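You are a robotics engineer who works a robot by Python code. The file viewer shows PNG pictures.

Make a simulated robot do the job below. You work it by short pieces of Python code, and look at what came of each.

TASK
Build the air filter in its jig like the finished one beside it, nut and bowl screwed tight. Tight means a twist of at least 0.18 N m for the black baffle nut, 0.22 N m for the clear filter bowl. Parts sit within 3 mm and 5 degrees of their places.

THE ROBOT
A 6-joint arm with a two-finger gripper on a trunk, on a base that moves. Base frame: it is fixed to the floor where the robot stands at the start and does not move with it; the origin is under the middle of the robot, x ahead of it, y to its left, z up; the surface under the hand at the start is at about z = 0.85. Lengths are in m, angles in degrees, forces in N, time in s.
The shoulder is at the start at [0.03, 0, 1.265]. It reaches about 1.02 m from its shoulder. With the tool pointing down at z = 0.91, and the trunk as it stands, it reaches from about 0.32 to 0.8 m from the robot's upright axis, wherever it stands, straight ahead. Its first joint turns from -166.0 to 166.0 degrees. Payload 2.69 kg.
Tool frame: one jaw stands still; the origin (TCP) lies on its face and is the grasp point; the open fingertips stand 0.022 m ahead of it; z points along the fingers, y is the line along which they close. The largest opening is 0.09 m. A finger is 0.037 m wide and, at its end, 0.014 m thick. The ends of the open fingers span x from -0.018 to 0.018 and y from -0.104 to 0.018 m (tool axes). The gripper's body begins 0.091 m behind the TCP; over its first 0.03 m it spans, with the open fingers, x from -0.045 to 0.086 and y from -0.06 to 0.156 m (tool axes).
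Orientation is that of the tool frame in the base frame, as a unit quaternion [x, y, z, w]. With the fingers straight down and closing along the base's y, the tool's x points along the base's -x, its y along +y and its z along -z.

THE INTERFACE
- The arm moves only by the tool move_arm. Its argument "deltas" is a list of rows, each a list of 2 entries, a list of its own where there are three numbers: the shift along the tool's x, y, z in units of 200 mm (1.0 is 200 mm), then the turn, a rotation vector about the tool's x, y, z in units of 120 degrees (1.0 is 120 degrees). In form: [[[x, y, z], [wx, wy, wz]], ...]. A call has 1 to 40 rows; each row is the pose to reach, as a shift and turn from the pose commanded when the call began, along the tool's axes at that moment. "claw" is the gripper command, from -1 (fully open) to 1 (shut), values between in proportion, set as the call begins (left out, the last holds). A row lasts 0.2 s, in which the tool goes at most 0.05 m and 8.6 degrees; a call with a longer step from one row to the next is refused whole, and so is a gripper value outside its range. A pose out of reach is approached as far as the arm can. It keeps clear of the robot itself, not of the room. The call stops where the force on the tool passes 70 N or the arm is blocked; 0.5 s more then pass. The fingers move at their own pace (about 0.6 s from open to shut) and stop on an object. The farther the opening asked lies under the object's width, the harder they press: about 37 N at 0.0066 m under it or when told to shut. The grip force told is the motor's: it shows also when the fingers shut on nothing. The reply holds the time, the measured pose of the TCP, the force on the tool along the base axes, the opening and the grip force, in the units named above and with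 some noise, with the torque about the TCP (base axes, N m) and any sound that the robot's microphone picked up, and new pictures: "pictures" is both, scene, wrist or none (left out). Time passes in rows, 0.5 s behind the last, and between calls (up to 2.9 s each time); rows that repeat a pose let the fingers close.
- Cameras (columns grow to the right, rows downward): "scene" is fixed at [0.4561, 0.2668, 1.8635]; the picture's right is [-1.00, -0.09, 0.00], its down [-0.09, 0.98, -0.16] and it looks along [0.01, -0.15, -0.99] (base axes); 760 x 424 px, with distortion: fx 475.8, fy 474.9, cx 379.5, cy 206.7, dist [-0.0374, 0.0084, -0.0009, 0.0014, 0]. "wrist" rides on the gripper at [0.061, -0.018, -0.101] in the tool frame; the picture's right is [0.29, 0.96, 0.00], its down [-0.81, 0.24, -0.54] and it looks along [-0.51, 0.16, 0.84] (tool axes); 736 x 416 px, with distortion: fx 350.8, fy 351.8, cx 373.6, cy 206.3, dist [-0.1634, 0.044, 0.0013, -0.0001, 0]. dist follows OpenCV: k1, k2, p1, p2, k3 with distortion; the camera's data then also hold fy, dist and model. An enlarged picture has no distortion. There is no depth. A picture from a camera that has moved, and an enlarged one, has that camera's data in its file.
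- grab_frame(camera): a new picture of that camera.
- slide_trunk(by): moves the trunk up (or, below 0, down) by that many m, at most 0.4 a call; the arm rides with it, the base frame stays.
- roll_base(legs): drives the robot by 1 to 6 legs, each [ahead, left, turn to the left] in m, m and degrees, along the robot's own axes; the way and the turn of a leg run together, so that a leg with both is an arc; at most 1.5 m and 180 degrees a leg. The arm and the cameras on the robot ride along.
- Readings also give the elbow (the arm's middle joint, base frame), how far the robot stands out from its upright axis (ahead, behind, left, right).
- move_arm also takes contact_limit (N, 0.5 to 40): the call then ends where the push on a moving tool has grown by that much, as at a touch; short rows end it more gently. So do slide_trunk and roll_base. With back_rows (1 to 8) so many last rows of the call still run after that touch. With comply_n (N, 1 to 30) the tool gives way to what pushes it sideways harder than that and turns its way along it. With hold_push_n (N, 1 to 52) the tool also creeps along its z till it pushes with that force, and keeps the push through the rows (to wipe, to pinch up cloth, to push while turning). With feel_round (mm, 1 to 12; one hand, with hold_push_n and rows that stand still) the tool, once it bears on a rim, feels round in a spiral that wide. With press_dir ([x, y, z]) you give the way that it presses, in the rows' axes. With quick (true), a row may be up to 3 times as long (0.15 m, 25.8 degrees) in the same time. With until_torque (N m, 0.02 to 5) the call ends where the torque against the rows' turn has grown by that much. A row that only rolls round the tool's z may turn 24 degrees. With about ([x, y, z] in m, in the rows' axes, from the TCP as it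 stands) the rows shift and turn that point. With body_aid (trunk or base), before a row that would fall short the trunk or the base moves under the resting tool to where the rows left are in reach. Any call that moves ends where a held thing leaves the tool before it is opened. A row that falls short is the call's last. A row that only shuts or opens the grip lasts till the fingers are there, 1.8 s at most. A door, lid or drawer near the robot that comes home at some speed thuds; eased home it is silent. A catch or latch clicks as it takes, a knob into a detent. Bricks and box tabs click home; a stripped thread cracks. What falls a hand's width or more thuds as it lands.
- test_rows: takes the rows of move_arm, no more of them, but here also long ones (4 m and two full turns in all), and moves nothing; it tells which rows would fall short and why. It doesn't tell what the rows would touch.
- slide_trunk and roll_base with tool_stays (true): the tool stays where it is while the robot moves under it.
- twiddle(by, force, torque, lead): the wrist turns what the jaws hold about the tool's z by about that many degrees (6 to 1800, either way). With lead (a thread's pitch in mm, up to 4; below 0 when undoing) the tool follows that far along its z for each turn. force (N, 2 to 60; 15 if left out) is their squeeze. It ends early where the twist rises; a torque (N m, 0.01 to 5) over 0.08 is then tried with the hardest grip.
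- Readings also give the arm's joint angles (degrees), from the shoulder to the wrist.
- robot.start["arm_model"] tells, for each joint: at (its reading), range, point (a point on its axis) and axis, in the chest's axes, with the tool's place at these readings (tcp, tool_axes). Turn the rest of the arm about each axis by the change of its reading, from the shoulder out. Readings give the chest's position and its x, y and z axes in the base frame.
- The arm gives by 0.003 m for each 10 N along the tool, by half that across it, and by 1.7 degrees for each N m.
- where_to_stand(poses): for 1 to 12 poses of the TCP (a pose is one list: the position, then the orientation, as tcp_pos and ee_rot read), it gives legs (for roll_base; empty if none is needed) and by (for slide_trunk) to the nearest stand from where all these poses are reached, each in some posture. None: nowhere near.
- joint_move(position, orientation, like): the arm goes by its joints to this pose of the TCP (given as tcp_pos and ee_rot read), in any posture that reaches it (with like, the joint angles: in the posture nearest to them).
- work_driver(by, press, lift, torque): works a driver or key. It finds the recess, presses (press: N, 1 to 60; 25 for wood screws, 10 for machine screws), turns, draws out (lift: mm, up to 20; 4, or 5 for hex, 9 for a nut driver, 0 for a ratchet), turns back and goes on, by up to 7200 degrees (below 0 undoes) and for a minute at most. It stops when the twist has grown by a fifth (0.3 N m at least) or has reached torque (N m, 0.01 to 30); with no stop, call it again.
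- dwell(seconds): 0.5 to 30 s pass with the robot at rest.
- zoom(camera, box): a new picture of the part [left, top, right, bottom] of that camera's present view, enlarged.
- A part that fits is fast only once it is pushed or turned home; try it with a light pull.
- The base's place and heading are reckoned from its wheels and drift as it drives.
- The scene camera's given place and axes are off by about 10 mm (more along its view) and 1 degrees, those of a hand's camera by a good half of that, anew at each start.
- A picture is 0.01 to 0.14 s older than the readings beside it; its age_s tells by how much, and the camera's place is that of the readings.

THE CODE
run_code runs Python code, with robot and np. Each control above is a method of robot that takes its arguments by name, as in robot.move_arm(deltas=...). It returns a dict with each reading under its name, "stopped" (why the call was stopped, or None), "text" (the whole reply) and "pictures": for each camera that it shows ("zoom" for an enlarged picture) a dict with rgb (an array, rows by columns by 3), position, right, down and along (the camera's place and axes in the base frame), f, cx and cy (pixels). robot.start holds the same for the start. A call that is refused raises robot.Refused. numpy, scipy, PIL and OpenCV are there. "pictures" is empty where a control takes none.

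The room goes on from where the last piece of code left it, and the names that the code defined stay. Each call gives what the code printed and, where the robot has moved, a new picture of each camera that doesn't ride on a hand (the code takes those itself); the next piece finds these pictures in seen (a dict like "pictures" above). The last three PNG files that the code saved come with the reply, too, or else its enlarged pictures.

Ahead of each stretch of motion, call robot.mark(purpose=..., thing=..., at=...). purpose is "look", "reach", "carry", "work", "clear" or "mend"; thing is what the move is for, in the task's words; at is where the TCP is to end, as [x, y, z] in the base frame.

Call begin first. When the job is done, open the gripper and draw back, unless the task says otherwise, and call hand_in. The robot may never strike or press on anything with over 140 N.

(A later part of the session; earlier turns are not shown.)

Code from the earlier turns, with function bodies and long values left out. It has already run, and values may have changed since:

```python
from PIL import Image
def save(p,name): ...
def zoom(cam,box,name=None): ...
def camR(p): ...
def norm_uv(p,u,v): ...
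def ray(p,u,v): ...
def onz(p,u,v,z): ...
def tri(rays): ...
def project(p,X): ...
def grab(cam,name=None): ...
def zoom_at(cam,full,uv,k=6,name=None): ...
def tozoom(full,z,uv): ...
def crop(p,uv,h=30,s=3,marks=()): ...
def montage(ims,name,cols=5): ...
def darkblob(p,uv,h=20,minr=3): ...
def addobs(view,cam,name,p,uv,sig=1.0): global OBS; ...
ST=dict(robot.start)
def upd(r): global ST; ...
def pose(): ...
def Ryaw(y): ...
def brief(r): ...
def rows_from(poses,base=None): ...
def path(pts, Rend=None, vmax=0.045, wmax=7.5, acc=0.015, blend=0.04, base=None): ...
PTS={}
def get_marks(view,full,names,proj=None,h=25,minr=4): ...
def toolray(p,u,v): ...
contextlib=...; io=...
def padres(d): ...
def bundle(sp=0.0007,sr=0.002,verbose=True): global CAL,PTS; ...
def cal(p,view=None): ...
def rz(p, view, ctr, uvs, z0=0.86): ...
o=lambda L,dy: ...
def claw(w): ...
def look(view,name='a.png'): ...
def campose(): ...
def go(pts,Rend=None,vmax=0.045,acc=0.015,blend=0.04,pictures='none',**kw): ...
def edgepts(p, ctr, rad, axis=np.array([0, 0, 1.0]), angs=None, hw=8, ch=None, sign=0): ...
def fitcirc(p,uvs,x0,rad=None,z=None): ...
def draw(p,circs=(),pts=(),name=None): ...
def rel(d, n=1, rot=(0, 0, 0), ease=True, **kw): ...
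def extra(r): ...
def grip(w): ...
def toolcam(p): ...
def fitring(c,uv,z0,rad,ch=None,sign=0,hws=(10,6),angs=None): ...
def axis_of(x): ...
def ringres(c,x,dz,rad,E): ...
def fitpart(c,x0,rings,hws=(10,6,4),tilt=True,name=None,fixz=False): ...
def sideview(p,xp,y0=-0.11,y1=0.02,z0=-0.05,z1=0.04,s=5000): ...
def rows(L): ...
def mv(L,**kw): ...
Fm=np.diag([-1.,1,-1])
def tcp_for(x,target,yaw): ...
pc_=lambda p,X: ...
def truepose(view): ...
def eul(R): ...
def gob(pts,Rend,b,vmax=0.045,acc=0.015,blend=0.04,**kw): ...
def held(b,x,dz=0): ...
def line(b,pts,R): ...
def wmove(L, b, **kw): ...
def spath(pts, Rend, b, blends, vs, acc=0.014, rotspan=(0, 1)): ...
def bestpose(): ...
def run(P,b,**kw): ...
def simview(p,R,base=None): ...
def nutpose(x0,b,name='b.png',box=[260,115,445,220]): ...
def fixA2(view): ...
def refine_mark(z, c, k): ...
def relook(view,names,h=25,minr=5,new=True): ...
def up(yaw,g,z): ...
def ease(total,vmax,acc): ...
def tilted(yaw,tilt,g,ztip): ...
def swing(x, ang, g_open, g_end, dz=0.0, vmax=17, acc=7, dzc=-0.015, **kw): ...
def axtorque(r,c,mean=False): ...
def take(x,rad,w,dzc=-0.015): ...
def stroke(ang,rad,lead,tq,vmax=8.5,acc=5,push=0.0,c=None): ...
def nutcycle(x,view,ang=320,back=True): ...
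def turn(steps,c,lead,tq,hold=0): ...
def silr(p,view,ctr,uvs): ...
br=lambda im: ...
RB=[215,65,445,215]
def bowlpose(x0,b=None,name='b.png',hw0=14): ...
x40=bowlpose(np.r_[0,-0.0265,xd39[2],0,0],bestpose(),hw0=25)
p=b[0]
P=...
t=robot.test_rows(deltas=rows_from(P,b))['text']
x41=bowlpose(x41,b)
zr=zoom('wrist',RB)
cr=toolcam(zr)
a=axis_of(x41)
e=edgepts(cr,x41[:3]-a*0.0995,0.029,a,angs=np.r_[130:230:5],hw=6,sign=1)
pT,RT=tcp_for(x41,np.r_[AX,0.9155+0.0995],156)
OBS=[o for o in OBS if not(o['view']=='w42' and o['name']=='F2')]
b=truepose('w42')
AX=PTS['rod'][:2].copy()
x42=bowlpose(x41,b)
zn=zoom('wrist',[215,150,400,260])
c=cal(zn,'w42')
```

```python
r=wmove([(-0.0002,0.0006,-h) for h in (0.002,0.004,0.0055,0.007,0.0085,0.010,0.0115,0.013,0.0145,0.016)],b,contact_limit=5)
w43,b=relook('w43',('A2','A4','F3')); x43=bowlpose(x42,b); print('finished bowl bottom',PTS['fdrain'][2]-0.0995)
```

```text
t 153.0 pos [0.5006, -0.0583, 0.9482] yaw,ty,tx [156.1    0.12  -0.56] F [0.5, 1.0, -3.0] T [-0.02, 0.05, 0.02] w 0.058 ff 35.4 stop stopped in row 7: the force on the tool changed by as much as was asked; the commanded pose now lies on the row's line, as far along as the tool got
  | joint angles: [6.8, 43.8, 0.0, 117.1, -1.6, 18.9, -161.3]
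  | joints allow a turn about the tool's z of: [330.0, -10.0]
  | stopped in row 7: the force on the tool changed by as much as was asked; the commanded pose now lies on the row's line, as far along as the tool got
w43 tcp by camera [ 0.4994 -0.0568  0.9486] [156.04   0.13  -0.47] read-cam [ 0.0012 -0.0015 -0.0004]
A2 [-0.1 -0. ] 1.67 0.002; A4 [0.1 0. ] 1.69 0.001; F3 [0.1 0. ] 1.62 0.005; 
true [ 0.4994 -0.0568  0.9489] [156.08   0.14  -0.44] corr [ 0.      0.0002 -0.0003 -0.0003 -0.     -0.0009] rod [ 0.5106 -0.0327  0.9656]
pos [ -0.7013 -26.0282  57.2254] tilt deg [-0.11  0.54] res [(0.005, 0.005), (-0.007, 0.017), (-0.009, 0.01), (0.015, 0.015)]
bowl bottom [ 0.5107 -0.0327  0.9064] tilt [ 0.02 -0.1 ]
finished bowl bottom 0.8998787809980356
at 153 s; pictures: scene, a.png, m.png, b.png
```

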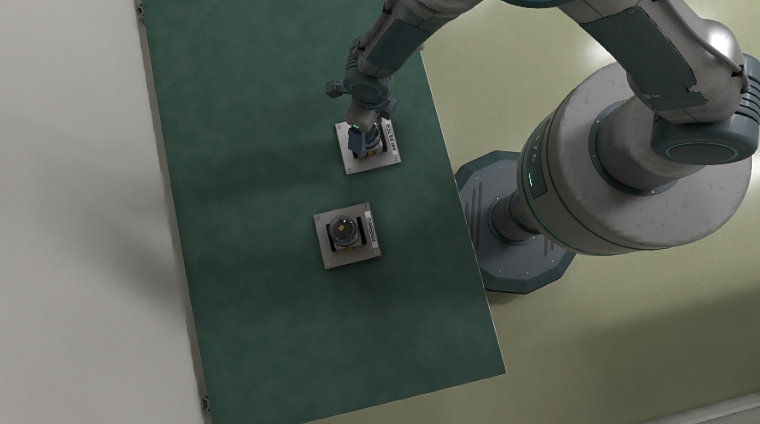

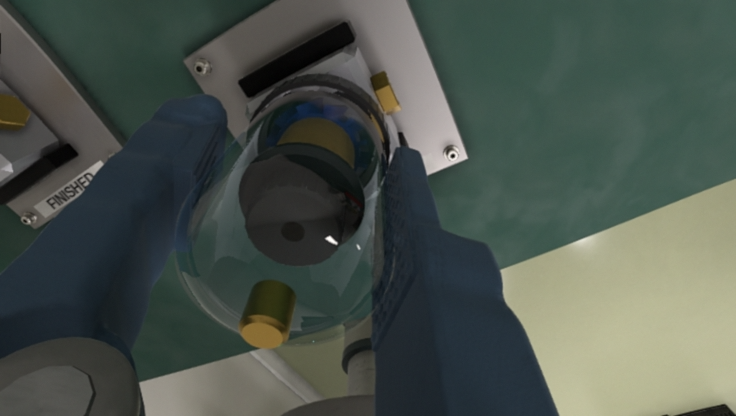

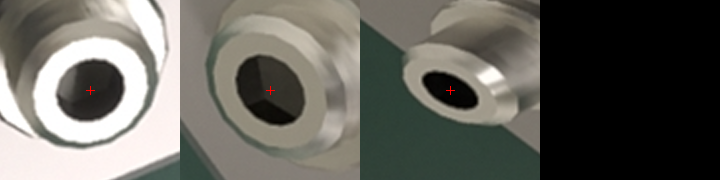

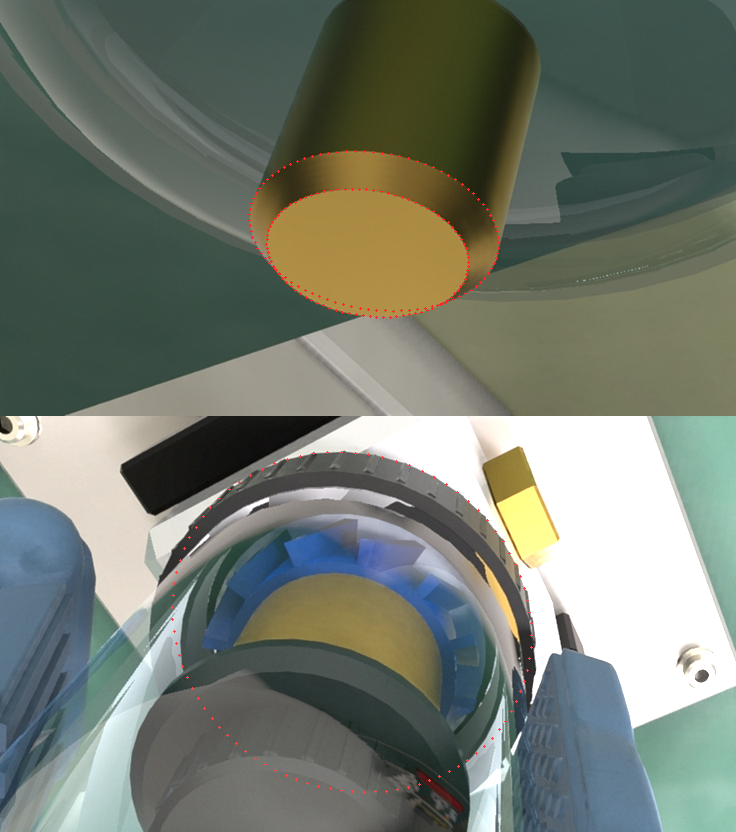

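```python
def bturn(x,steps,lead,tq,push=0.0):
    dn=-(Fm@axis_of(x)); c=Fm@(x[:3]-axis_of(x)*x[2]); A=np.cumsum(steps)
    r=mv([(dn*(push*min(1,(i+1)/2)+lead*a/360),dn*a) for i,a in enumerate(A)],about=[float(t) for t in c],until_torque=tq); print('torque about axis',axtorque(r,c)); return r
FULL=np.diff(np.r_[0,ease(320,8.5,5)])
robot.mark(purpose='work',thing='clear filter bowl',at=[float(t) for t in up(-164,0.0266,0.947)[0]])
r=bturn(x43,FULL,0.002,0.17,push=0.0014)
w44=look('w44'); print({k:pc_(w44,PTS[k]).round() for k in PTS if k[0] in 'AF'})
x44=bowlpose(x43,bestpose())
```

```text
t 161.1 pos [0.5177, -0.0584, 0.9457] yaw,ty,tx [-164.26   -0.5    -0.28] F [-0.9, 0.9, 4.1] T [-0.03, -0.28, 0.02] w 0.058 ff 35.2 stop None
  | joint angles: [6.8, 45.2, 0.0, 114.0, -0.8, 20.2, 158.2]
  | joints allow a turn about the tool's z of: [10.0, -330.0]
torque about axis 0.003
w44 tcp by camera [ 0.5172 -0.0584  0.9471] [-164.14   -0.37   -0.3 ] read-cam [ 0.0005  0.     -0.0014]
{'A1': array([454.,  38.]), 'A4': array([248., -14.]), 'F1': array([ -385., -1007.]), 'F3': array([-362., -177.]), 'F2': array([ 73., -14.]), 'A3': array([232., 179.]), 'A2': array([395., 214.]), 'F4': array([-8176., -8185.])}
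pos [ -0.8668 -26.0435  57.253 ] tilt deg [-0.43  0.49] res [(0.034, 0.034), (-0.031, 0.031), (-0.0, 0.001), (0.014, 0.014)]
bowl bottom [ 0.5106 -0.0327  0.904 ] tilt [ 0.11 -0.07]
at 161 s; pictures: scene, a.png, b.png
```

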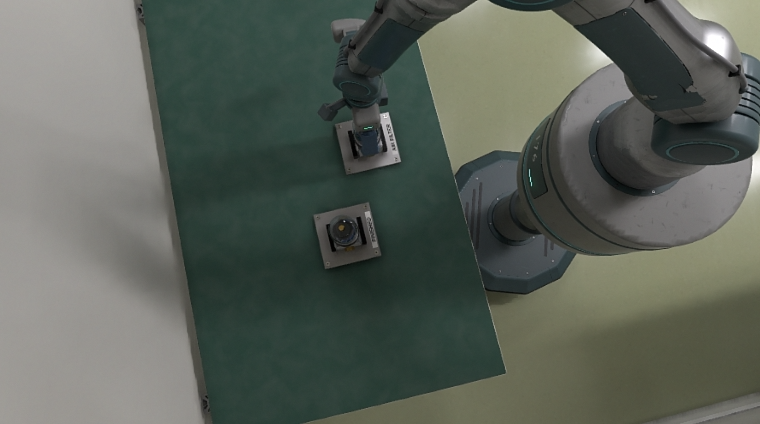

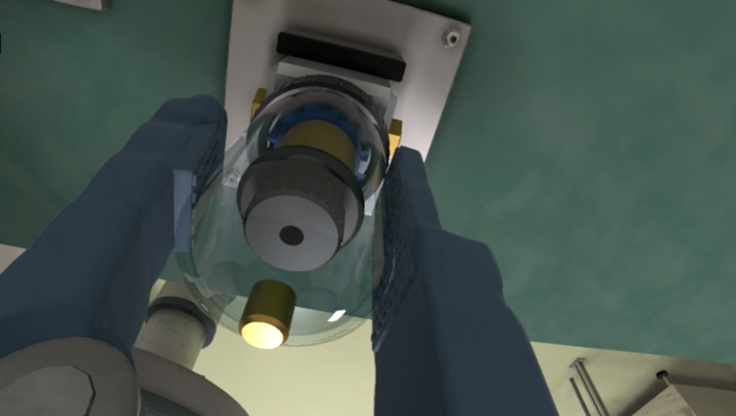

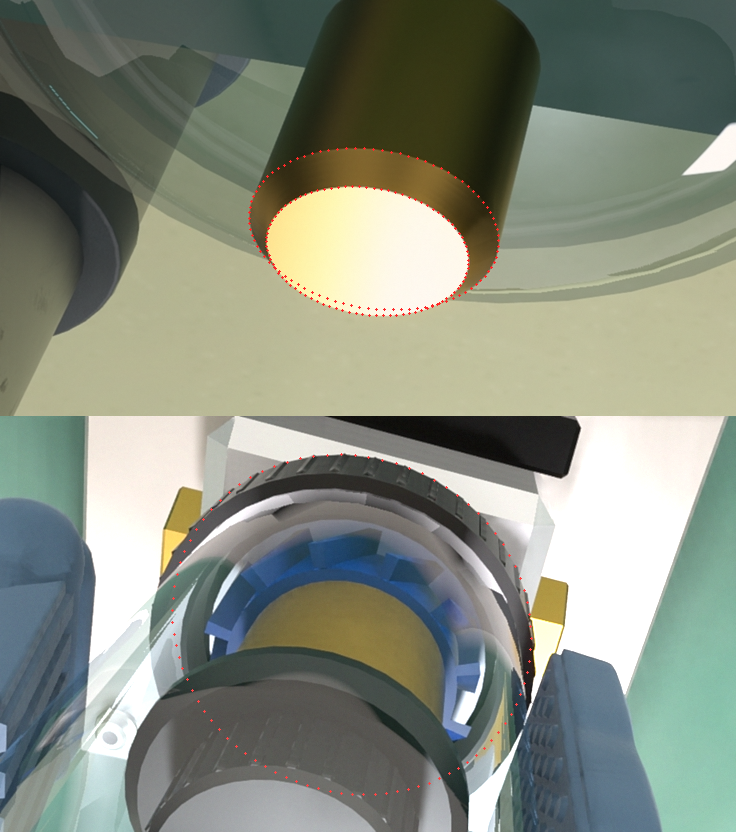

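```python
def bback(x,view,ang=320,dz=0.0):
    robot.mark(purpose='work',thing='clear filter bowl',at=[float(t) for t in up(156,0.027,float(ST['tcp_pos'][2]))[0]])
    r=grip(0.073)
    if r['grip_width']<0.07: raise RuntimeError('not open')
    r=swing(x,-ang,0.0312,0.0272,dz=dz,vmax=19,acc=8,dzc=-x[2])
    w,b=relook(view,('A2','A4','F3'))
    return bowlpose(np.r_[0,-0.0268,x[2],0,x[4]],b,hw0=25),b
x45,b=bback(x44,'w45',dz=-0.001)
```

```text
t 162.8 pos [0.5169, -0.0594, 0.946] yaw,ty,tx [-164.37   -0.39   -0.29] F [0.5, -1.1, -0.2] T [0.06, 0.01, 0.01] w 0.0729 ff 0.0 stop None
t 167.1 pos [0.4984, -0.0591, 0.9465] yaw,ty,tx [156.23  -0.04  -0.36] F [-0.1, 0.7, 0.6] T [0.01, -0.03, 0.06] w 0.0729 ff 0.1 stop None
  | joint angles: [6.9, 44.1, 0.0, 117.1, -1.1, 18.5, -162.2]
  | joints allow a turn about the tool's z of: [330.0, -10.0]
w45 tcp by camera [ 0.4991 -0.0578  0.9468] [156.26   0.07  -0.34] read-cam [-0.0007 -0.0013 -0.0003]
A2 [-0.1 -0.1] 1.69 0.002; A4 [0.2 0. ] 1.69 0.002; F3 [-2.8 -1.1] 2.15 0.138; 
true [ 0.4988 -0.058   0.9465] [156.04  -0.1   -0.27] corr [ 0.0006  0.0004  0.0004  0.0028 -0.0034  0.0024] rod [ 0.5106 -0.0327  0.9656]
pos [ -0.7659 -27.5074  57.7072] tilt deg [-0.17  0.28] res [(0.003, 0.004), (-0.006, 0.01), (-0.01, 0.01), (0.016, 0.016)]
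bowl bottom [ 0.5107 -0.0328  0.9047] tilt [-0.05 -0.06]
at 167 s; pictures: scene, a.png, m.png, b.png
```

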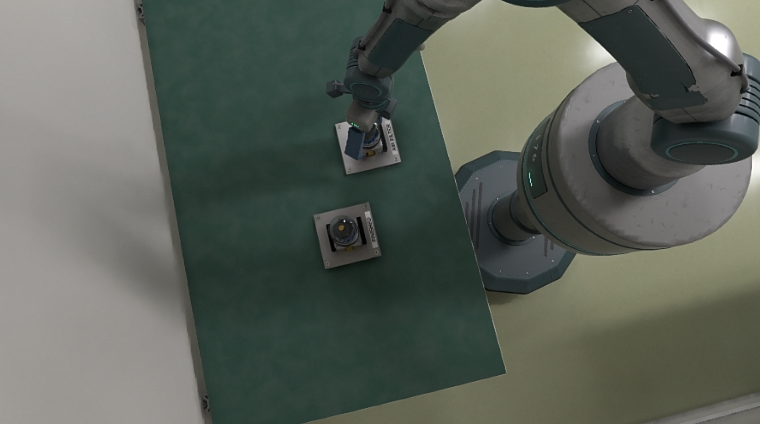

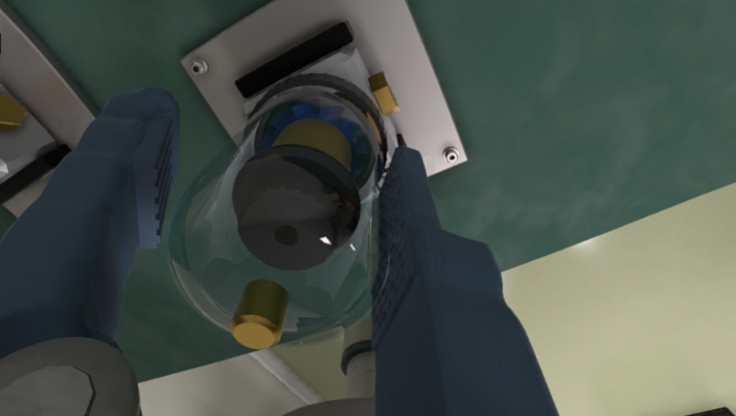

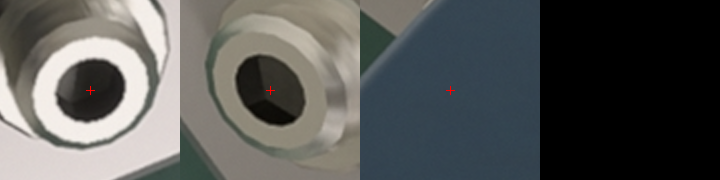

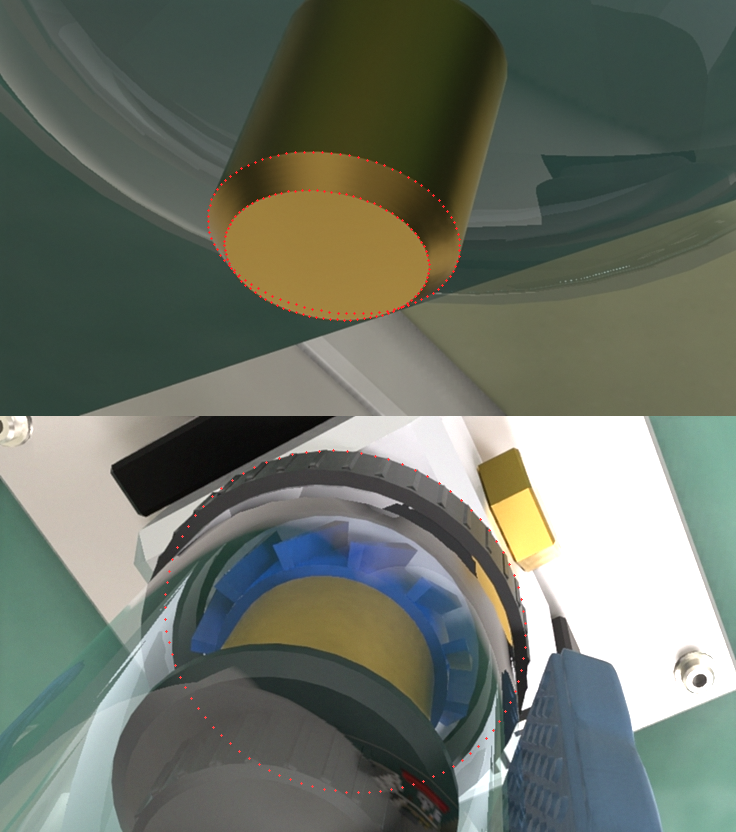

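```python
OBS=[o for o in OBS if not(o['view']=='w45' and o['name']=='F3')]
bundle(verbose=False); b=truepose('w45'); print(held(b,x45,-0.0995))
def left(x):
    zn=zoom('wrist',[220,195,360,274]); c=toolcam(zn); a=axis_of(x)
    uv,rad=darkblob(zn,project(c,x[:3]-a*0.031),h=45,minr=16)
    o_,d=ray(c,*uv); X,_=tri([(o_,d),(x[:3],a)])
    with contextlib.redirect_stdout(io.StringIO()): xn=fitpart(c,np.r_[X,x[3:]],[dict(dz=0,r=0.00332,sign=1)],hws=(10,5),tilt=False,fixz=True,name='c.png')
    d=xn[:3]-o_; X,e=tri([(o_,d/np.linalg.norm(d)),(x[:3],a)])
    g=(x[:3]-X)@a-(PTS['fdrain'][2]-PTS['fnut'][2]); print('left to go, mm',round(g*1000,2),'miss',round(e[0]*2000,2)); return g
left(x45)
def bback(x,view,ang=320,dz=0.0):
    robot.mark(purpose='work',thing='clear filter bowl',at=[float(t) for t in up(156,0.027,float(ST['tcp_pos'][2]))[0]])
    r=grip(0.073)
    if r['grip_width']<0.07: raise RuntimeError('not open')
    r=swing(x,-ang,0.0312,0.0268,dz=dz,vmax=19,acc=8,dzc=-x[2])
    w,b=relook(view,('A2','A4'))
    x=bowlpose(np.r_[0,-0.0268,x[2],0,x[4]],b,hw0=25); left(x); return x,b
def btake(x):
    r=take(x,0.0266,0.055,dzc=-x[2]); x=bowlpose(np.r_[0,-0.0262,x[2],0,x[4]],bestpose(),hw0=25)
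    if r['finger_force']<8 or np.linalg.norm(r['force'])>8: raise RuntimeError('grip')
    return x
robot.mark(purpose='work',thing='clear filter bowl',at=[float(t) for t in up(-164,0.0266,0.945)[0]])
x=btake(x45)
r=bturn(x,FULL,0.002,0.17)
x=bowlpose(x,bestpose())
if not r['stopped']: x46,b=bback(x,'w46')
```

```text
(array([ 0.5108, -0.0326,  0.9047]), array([0.002 , 0.0003, 1.    ]))
left to go, mm 4.92 miss 0.0
t 168.0 pos [0.4998, -0.0571, 0.9468] yaw,ty,tx [155.99   0.05  -0.22] F [-0.4, 1.5, 1.1] T [0.02, -0.05, 0.04] w 0.0583 ff 13.9 stop None
  | joint angles: [6.9, 44.2, 0.0, 116.9, -0.8, 18.7, -162.0]
  | joints allow a turn about the tool's z of: [330.0, -10.0]
pos [ -0.1188 -26.1534  57.599 ] tilt deg [-0.16  0.23] res [(0.005, 0.01), (-0.007, 0.015), (-0.009, 0.009), (0.017, 0.017)]
bowl bottom [ 0.5108 -0.0317  0.9049] tilt [ 0.11 -0.07]
t 176.1 pos [0.519, -0.0577, 0.9452] yaw,ty,tx [-164.13   -0.24   -0.08] F [0.0, -0.8, 0.4] T [0.05, -0.04, 0.0] w 0.0577 ff 13.9 stop None
  | joint angles: [6.8, 45.5, 0.0, 113.7, -0.3, 20.3, 157.5]
  | joints allow a turn about the tool's z of: [10.0, -330.0]
torque about axis -0.006
pos [ -0.2621 -26.1544  57.6593] tilt deg [-0.29  0.18] res [(0.04, 0.04), (-0.04, 0.04), (-0.0, 0.01), (0.015, 0.016)]
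bowl bottom [ 0.5111 -0.0324  0.9031] tilt [0.16 0.06]
t 177.0 pos [0.5178, -0.0586, 0.9446] yaw,ty,tx [-164.13   -0.15   -0.21] F [1.6, -1.5, 0.0] T [0.07, 0.03, -0.01] w 0.0731 ff 0.0 stop None
t 181.3 pos [0.499, -0.0585, 0.9452] yaw,ty,tx [156.35  -0.29  -0.29] F [-0.2, 0.1, -0.8] T [-0.01, -0.03, -0.01] w 0.0731 ff 0.1 stop None
  | joint angles: [7.0, 44.4, 0.0, 117.0, -0.7, 18.1, -162.6]
  | joints allow a turn about the tool's z of: [330.0, -10.0]
w46 tcp by camera [ 0.5002 -0.0569  0.9442] [156.4   -0.21  -0.16] read-cam [-0.0012 -0.0016  0.001 ]
A2 [-0.2  0.1] 1.67 0.002; A4 [0.1 0. ] 1.69 0.003; 
true [ 0.4996 -0.0574  0.9445] [156.43  -0.17  -0.2 ] corr [ 0.0005  0.0005  0.     -0.0007  0.0009 -0.    ] rod [ 0.5106 -0.0327  0.9656]
pos [ -0.6166 -27.0054  57.8946] tilt deg [-0.32  0.16] res [(0.004, 0.004), (0.002, 0.013), (-0.009, 0.01), (0.017, 0.018)]
bowl bottom [ 0.5107 -0.0326  0.9029] tilt [ 0.06 -0.07]
left to go, mm 3.14 miss 0.03
at 181 s; pictures: scene, m.png, b.png, c.png
```

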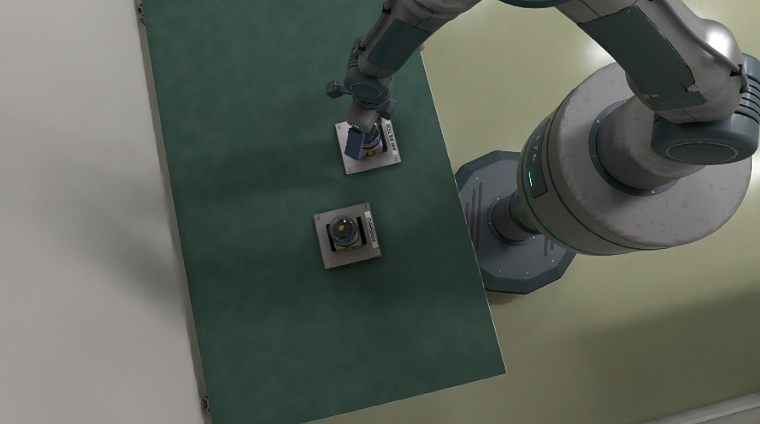

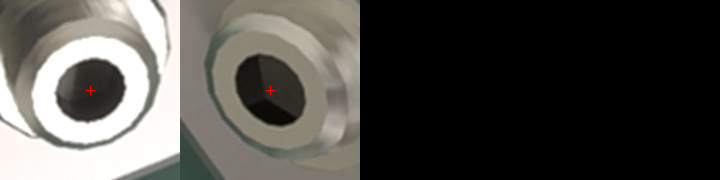

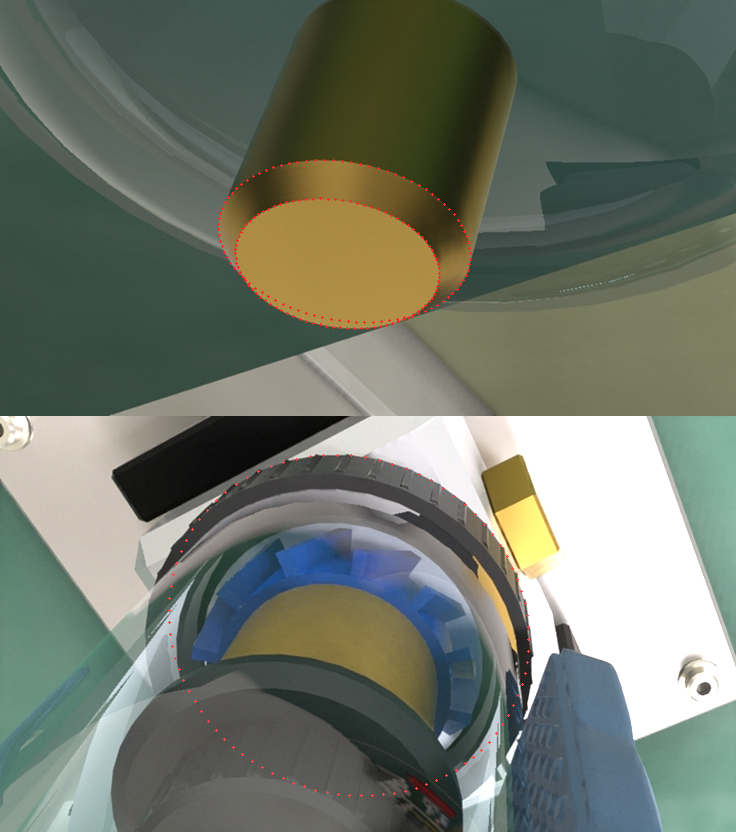

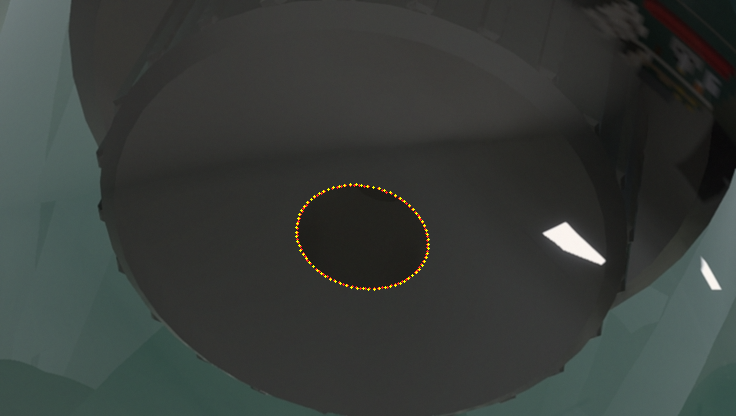

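```python
robot.mark(purpose='work',thing='clear filter bowl',at=[float(t) for t in up(-164,0.0266,0.943)[0]])
x=btake(x46)
r=bturn(x,FULL,0.002,0.17)
x=bowlpose(x,bestpose())
if not r['stopped']: x47,b=bback(x,'w47')
```

```text
t 182.3 pos [0.4994, -0.058, 0.9459] yaw,ty,tx [155.76  -0.2   -0.16] F [0.8, 1.3, 0.9] T [0.05, -0.05, -0.01] w 0.0576 ff 13.7 stop None
  | joint angles: [6.9, 44.3, 0.0, 117.0, -0.4, 18.3, -162.4]
  | joints allow a turn about the tool's z of: [330.0, -10.0]
pos [ -0.0747 -26.1811  56.9205] tilt deg [-0.3   0.06] res [(0.002, 0.003), (-0.007, 0.01), (-0.01, 0.01), (0.019, 0.019)]
bowl bottom [ 0.5098 -0.0331  0.9027] tilt [ 0.05 -0.03]
t 191.3 pos [0.5184, -0.0588, 0.9443] yaw,ty,tx [-164.13   -0.34    0.05] F [-2.3, 0.8, 0.7] T [-0.03, -0.04, 0.09] w 0.0576 ff 14.0 stop None
  | joint angles: [6.9, 45.7, 0.0, 113.6, 0.0, 20.2, 157.2]
  | joints allow a turn about the tool's z of: [10.0, -330.0]
torque about axis 0.038
pos [ -0.0937 -26.1321  56.9504] tilt deg [-0.32  0.12] res [(0.025, 0.025), (-0.032, 0.032), (-0.0, 0.0), (0.013, 0.014)]
bowl bottom [ 0.511  -0.0328  0.9012] tilt [ 0.08 -0.09]
t 191.8 pos [0.5184, -0.061, 0.9444] yaw,ty,tx [-164.26   -0.34    0.05] F [-0.2, 0.3, 0.6] T [0.0, -0.01, -0.02] w 0.0728 ff 0.0 stop None
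t 196.3 pos [0.4989, -0.0582, 0.9439] yaw,ty,tx [156.23  -0.56  -0.12] F [0.1, 0.3, -1.0] T [0.01, 0.04, -0.01] w 0.0725 ff 0.2 stop None
  | joint angles: [7.2, 44.5, 0.0, 117.2, 0.0, 17.6, -163.4]
  | joints allow a turn about the tool's z of: [330.0, -10.0]
w47 tcp by camera [ 0.5001 -0.0571  0.9439] [156.25  -0.58   0.13] read-cam [-0.0012 -0.0011  0.    ]
A2 [-0.1  0.1] 1.69 0.001; A4 [ 0.1 -0. ] 1.7 0.002; 
true [ 0.4998 -0.0581  0.9434] [156.27  -0.57   0.05] corr [ 0.0008 -0.0002  0.0005 -0.      0.0015  0.0005] rod [ 0.5106 -0.0327  0.9656]
pos [ -0.2273 -27.6466  57.1563] tilt deg [-0.54 -0.15] res [(0.004, 0.004), (-0.006, 0.007), (-0.008, 0.008), (0.019, 0.021)]
bowl bottom [ 0.5106 -0.0327  0.9011] tilt [-0.02 -0.13]
left to go, mm 1.38 miss 0.02
at 196 s; pictures: scene, m.png, b.png, c.png
```

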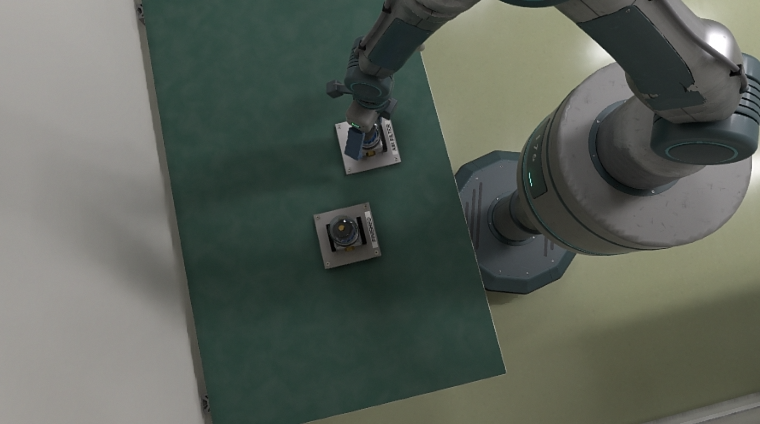

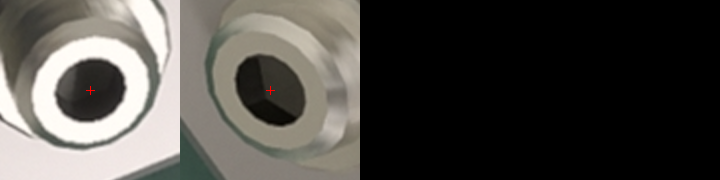

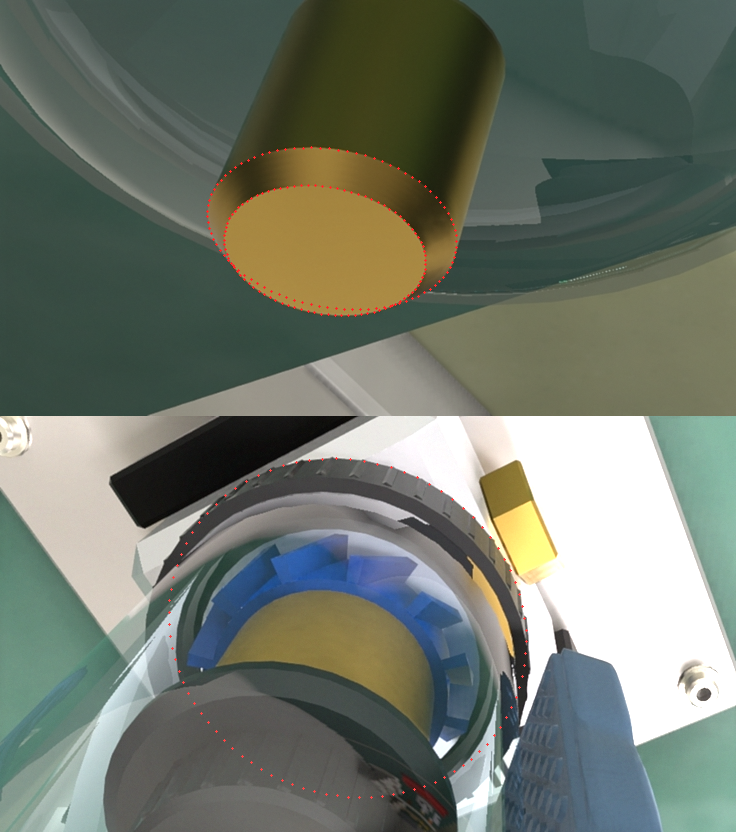

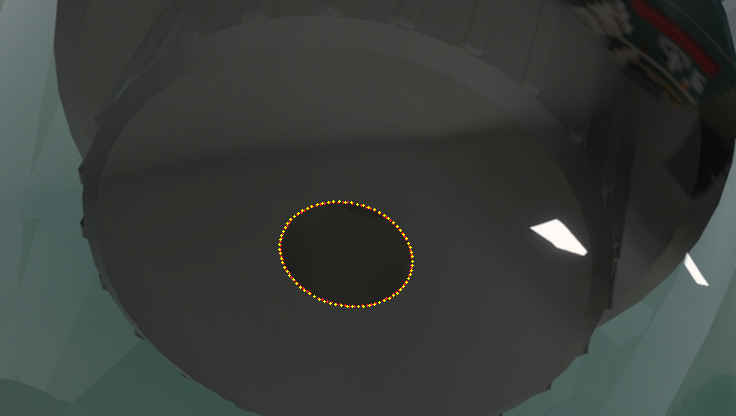

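```python
robot.mark(purpose='work',thing='clear filter bowl',at=[float(t) for t in up(-105,0.0266,0.942)[0]])
x=btake(x47)
r=bturn(x,[4]+[8.5]*19+[6.5,5,4]+[3.2]*17,0.002,0.16)
x=bowlpose(x,bestpose()); left(x)
if not r['stopped'] and axtorque(r,[0,-0.0263,0])<0.1:
    r=bturn(x,[2.8]*30,0.002,0.16)
    x=bowlpose(x,bestpose()); left(x)
```

```text
t 197.2 pos [0.5009, -0.0576, 0.9443] yaw,ty,tx [155.87  -0.45  -0.1 ] F [-0.4, -1.8, -0.4] T [-0.04, -0.06, -0.01] w 0.0585 ff 17.8 stop None
  | joint angles: [6.9, 44.5, 0.0, 117.2, -0.2, 17.6, -162.6]
  | joints allow a turn about the tool's z of: [330.0, -10.0]
pos [ -0.4666 -26.4772  57.187 ] tilt deg [-0.55 -0.1 ] res [(0.003, 0.003), (0.003, 0.007), (-0.008, 0.009), (0.019, 0.02)]
bowl bottom [ 0.5109 -0.033   0.9016] tilt [ 0.13 -0.03]
t 200.6 pos [0.4902, -0.0164, 0.9423] yaw,ty,tx [46.52  0.54 -0.48] F [-0.1, 0.9, 0.6] T [0.07, -0.05, -0.3] w 0.0585 ff 17.2 stop stopped in row 15: the torque grew by the amount asked; the commanded pose is now the measured one
  | joint angles: [1.7, 44.1, 0.0, 118.6, -1.4, 17.6, -46.9]
  | joints allow a turn about the tool's z of: [220.0, -120.0]
  | stopped in row 15: the torque grew by the amount asked; the commanded pose is now the measured one
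torque about axis -0.315
pos [ -0.5404 -26.3219  57.2576] tilt deg [-0.67  0.05] res [(-0.0, 0.0), (-0.01, 0.011), (-0.011, 0.011), (0.015, 0.016)]
bowl bottom [ 0.5104 -0.0339  0.9003] tilt [-0.01 -0.06]
left to go, mm 0.76 miss 0.03
at 201 s; pictures: scene, b.png, c.png
```

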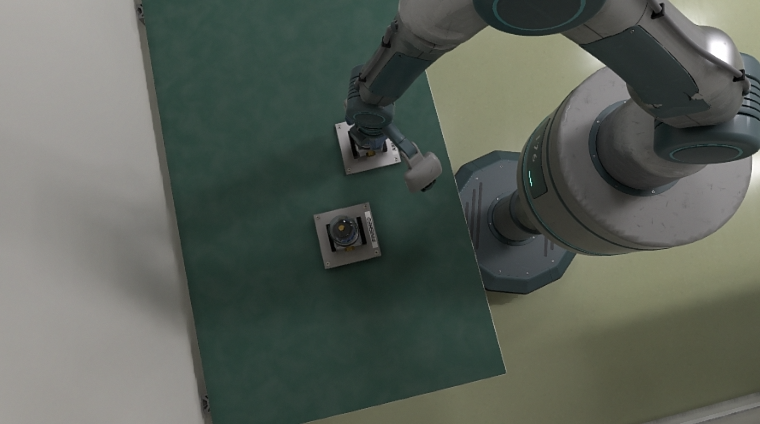

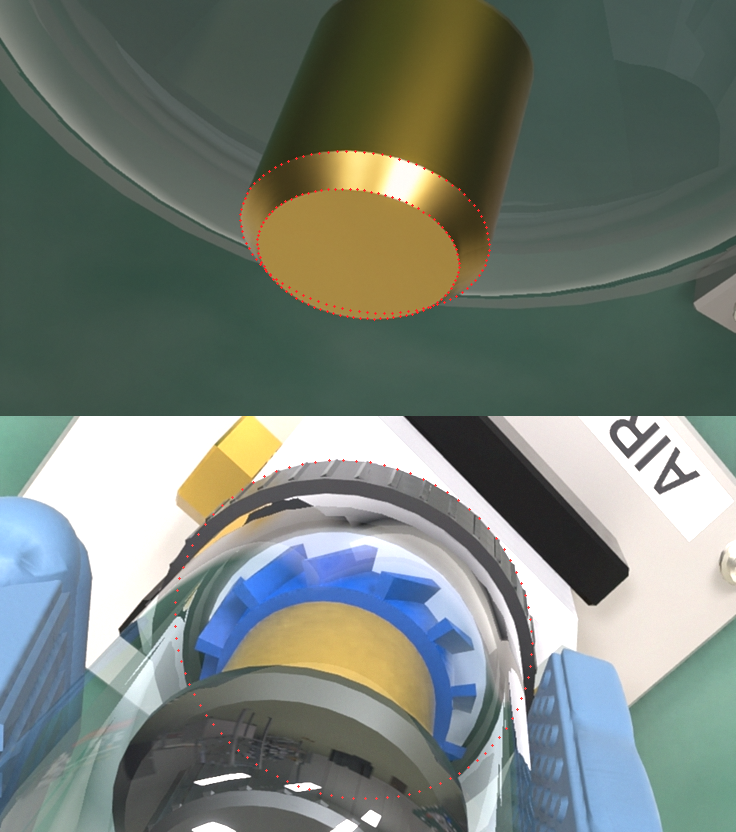

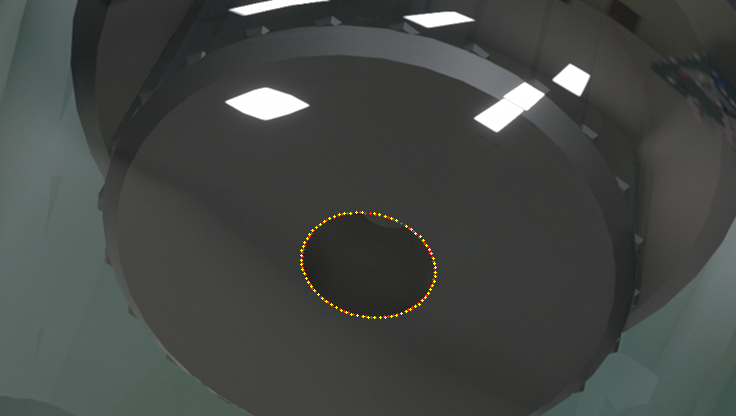

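```python
robot.mark(purpose='work',thing='clear filter bowl',at=[float(t) for t in up(43,0.0266,0.9425)[0]])
kb0=zoom('wrist',RB)
r=bturn(x,[0.9,0.9,0.8,0.5,0.3,0.2],0.002,0.9)
kb1=zoom('wrist',RB); montage([br(kb0['rgb']),br(kb1['rgb'])],'a.png',1)
```

```text
t 202.0 pos [0.4919, -0.0147, 0.9428] yaw,ty,tx [44.16  0.7  -0.41] F [-0.5, -3.2, 1.1] T [0.01, -0.03, 0.29] w 0.0585 ff 17.5 stop None
  | joint angles: [1.6, 44.2, 0.0, 118.5, -1.5, 17.7, -44.3]
  | joints allow a turn about the tool's z of: [210.0, -130.0]
torque about axis 0.359
at 202 s; pictures: scene, a.png
```

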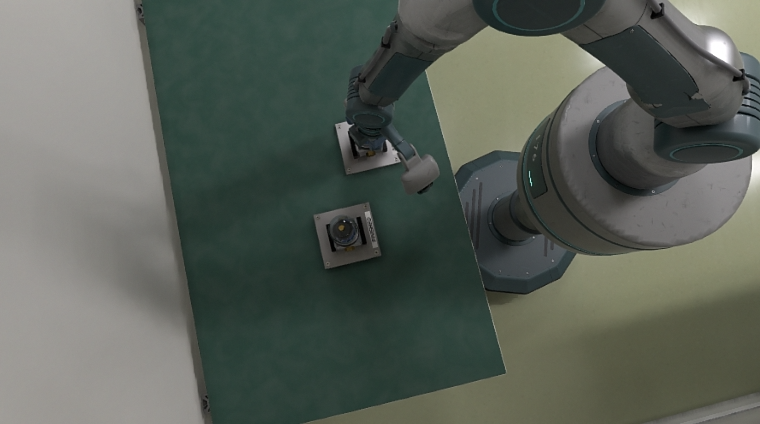

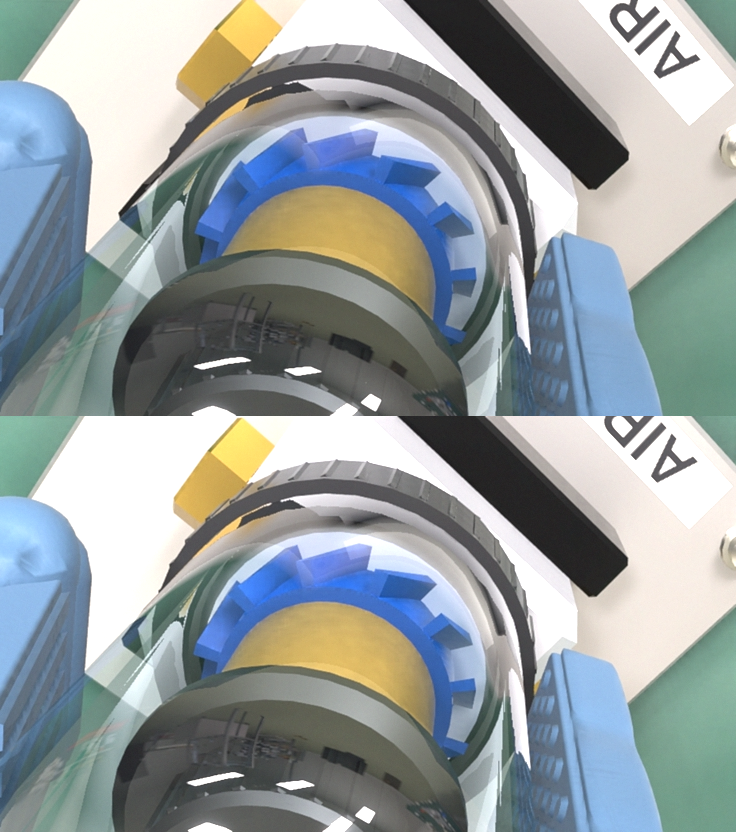

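```python
robot.mark(purpose='clear',thing='clear filter bowl',at=[0.45,-0.11,1.13])
r=grip(0.074); extra(r)
if r['grip_width']>0.07:
    b=bestpose(); p=b[0]; sh=b[1].apply([0,0.0045,0]); P0=[(p+sh*0.9+[0,0,0.001],b[1])]
    P=P0+spath([p+sh+[0,0,0.145],[0.45,-0.11,1.13]],b[1],P0[-1],[0.04],[0.032,0.04])
    r=run(P,b)
    wF=look('wF')
    sF=zoom('scene',[290,95,440,285],'b.png')
    AX=PTS['rod'][:2]; zF=zoom_at('wrist',wF,pc_(wF,np.r_[AX,0.95]),k=3,name='c.png')
```

```text
t 202.8 pos [0.4907, -0.0137, 0.9427] yaw,ty,tx [43.58  0.55 -0.47] F [-0.2, -0.3, 0.2] T [-0.03, 0.01, -0.04] w 0.0744 ff 0.1 stop None
  | mean force: [0.0, -1.2, 0.23]
  | joint angles: [1.5, 44.2, 0.0, 118.5, -1.4, 17.7, -43.8]
  | joints allow a turn about the tool's z of: [210.0, -130.0]
12 rows t 205.6 pos [0.4487, -0.1114, 1.1282] yaw,ty,tx [43.54  0.53 -0.21] F [0.3, -0.8, 0.2] T [0.02, -0.01, -0.01] w 0.0744 ff 0.0 stop None
  | joint angles: [14.7, 18.7, 0.0, 122.5, -0.6, 39.0, -57.9]
  | joints allow a turn about the tool's z of: [230.0, -110.0]
wF tcp by camera [ 0.4492 -0.1122  1.1283] [43.57  0.49 -0.2 ] read-cam [-0.0005  0.0008 -0.0001]
at 206 s; pictures: scene, a.png, b.png, c.png
```

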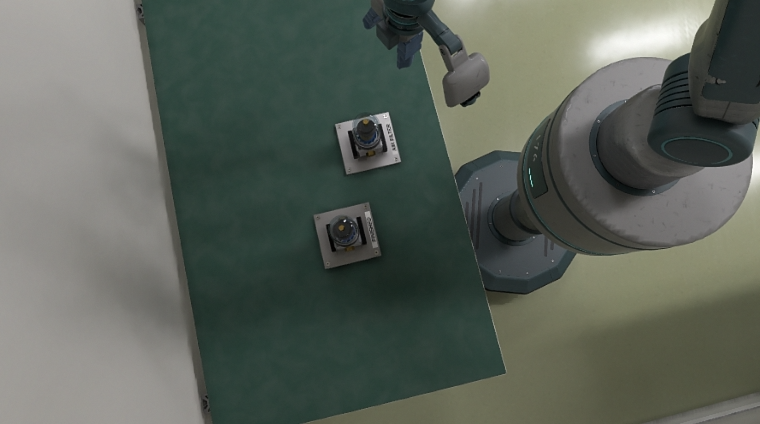

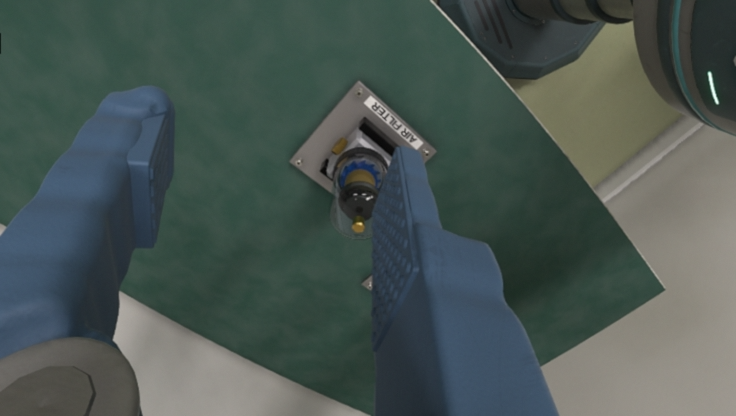

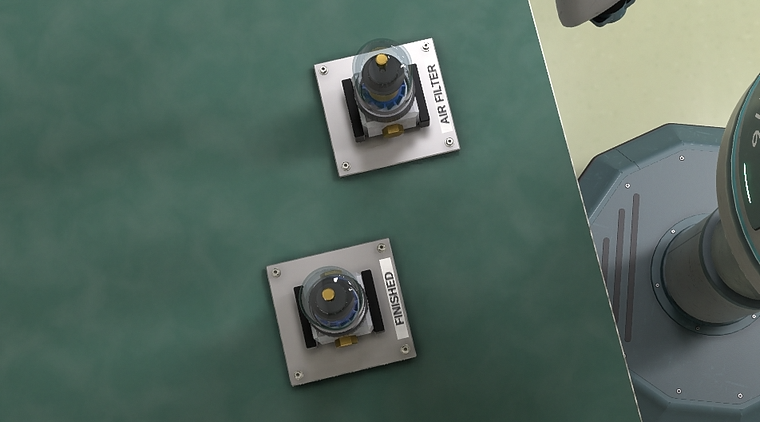

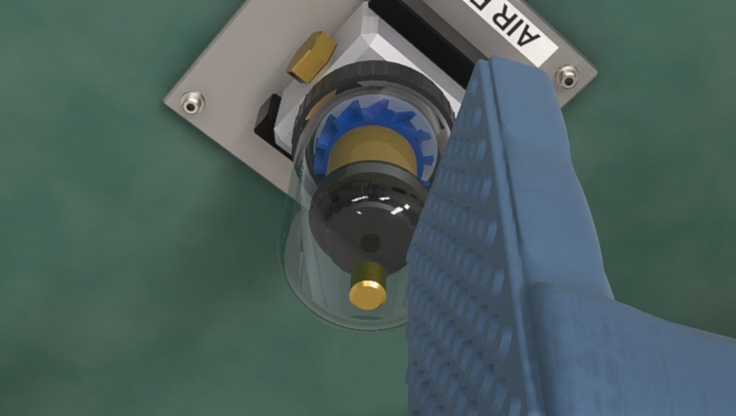

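```python
wF,b=relook('wF',('A1','A2','A3'),new=False,h=15,minr=4)
z=zoom_at('wrist',wF,(358,215)); c=cal(z,'wF'); AX=PTS['rod'][:2]
Image.fromarray(br(draw(c,[(np.r_[AX,PTS['fdrain'][2]],0.004),(np.r_[AX,PTS['fnut'][2]],0.0033)]))).save('a.png')
xd=fitpart(c,np.r_[AX,PTS['fdrain'][2]],[dict(dz=-0.001,r=0.005,ch=[1,0,0],sign=-1)],hws=(8,5),tilt=False,fixz=True)
o_=np.array(c['position']); d=xd[:3]-o_; print('built drain top',tri([(o_,d/np.linalg.norm(d)),(np.r_[AX,0],np.array([0,0,1.]))]),'finished',PTS['fdrain'][2])
zs=zoom('scene',[337,108,397,158]); draw(cal(zs,'s0'),[(np.r_[AX,PTS['fdrain'][2]-0.001],0.005)],name='b.png');
```

```text
A1 [0.1 0. ] 1.64 0.003; A2 [0.1 0.2] 1.68 0.0; A3 [-0.1 -0. ] 1.66 0.001; 
true [ 0.4497 -0.1115  1.1291] [43.67  0.37 -0.12] corr [-0.0001  0.0008 -0.0002 -0.0023  0.0001 -0.002 ] rod [ 0.5106 -0.0327  0.9656]
pos [510.657  -32.8041 999.4662] tilt deg [0. 0.] res [(-0.004, 0.041)]
built drain top (array([ 0.5106, -0.0327,  0.9994]), [np.float64(5.843718698475398e-05), np.float64(5.843718698462856e-05)]) finished 0.9994662237342182
at 206 s; pictures: m.png, a.png, b.png
```

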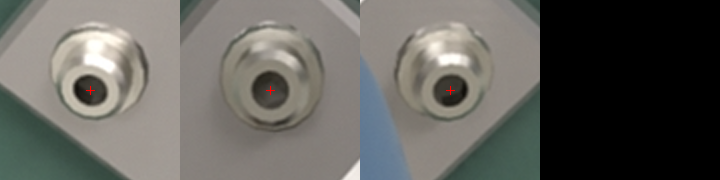

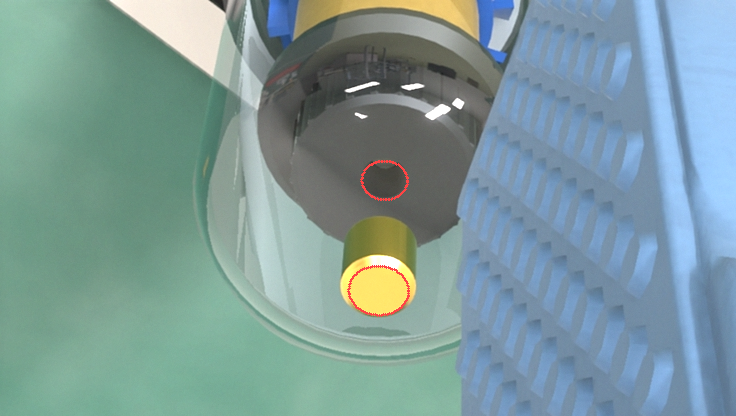

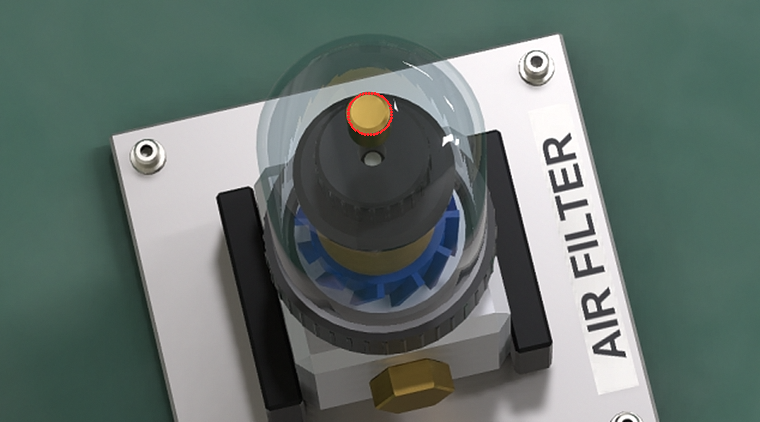

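Request:
hand_in()

```text
Handed in.
```

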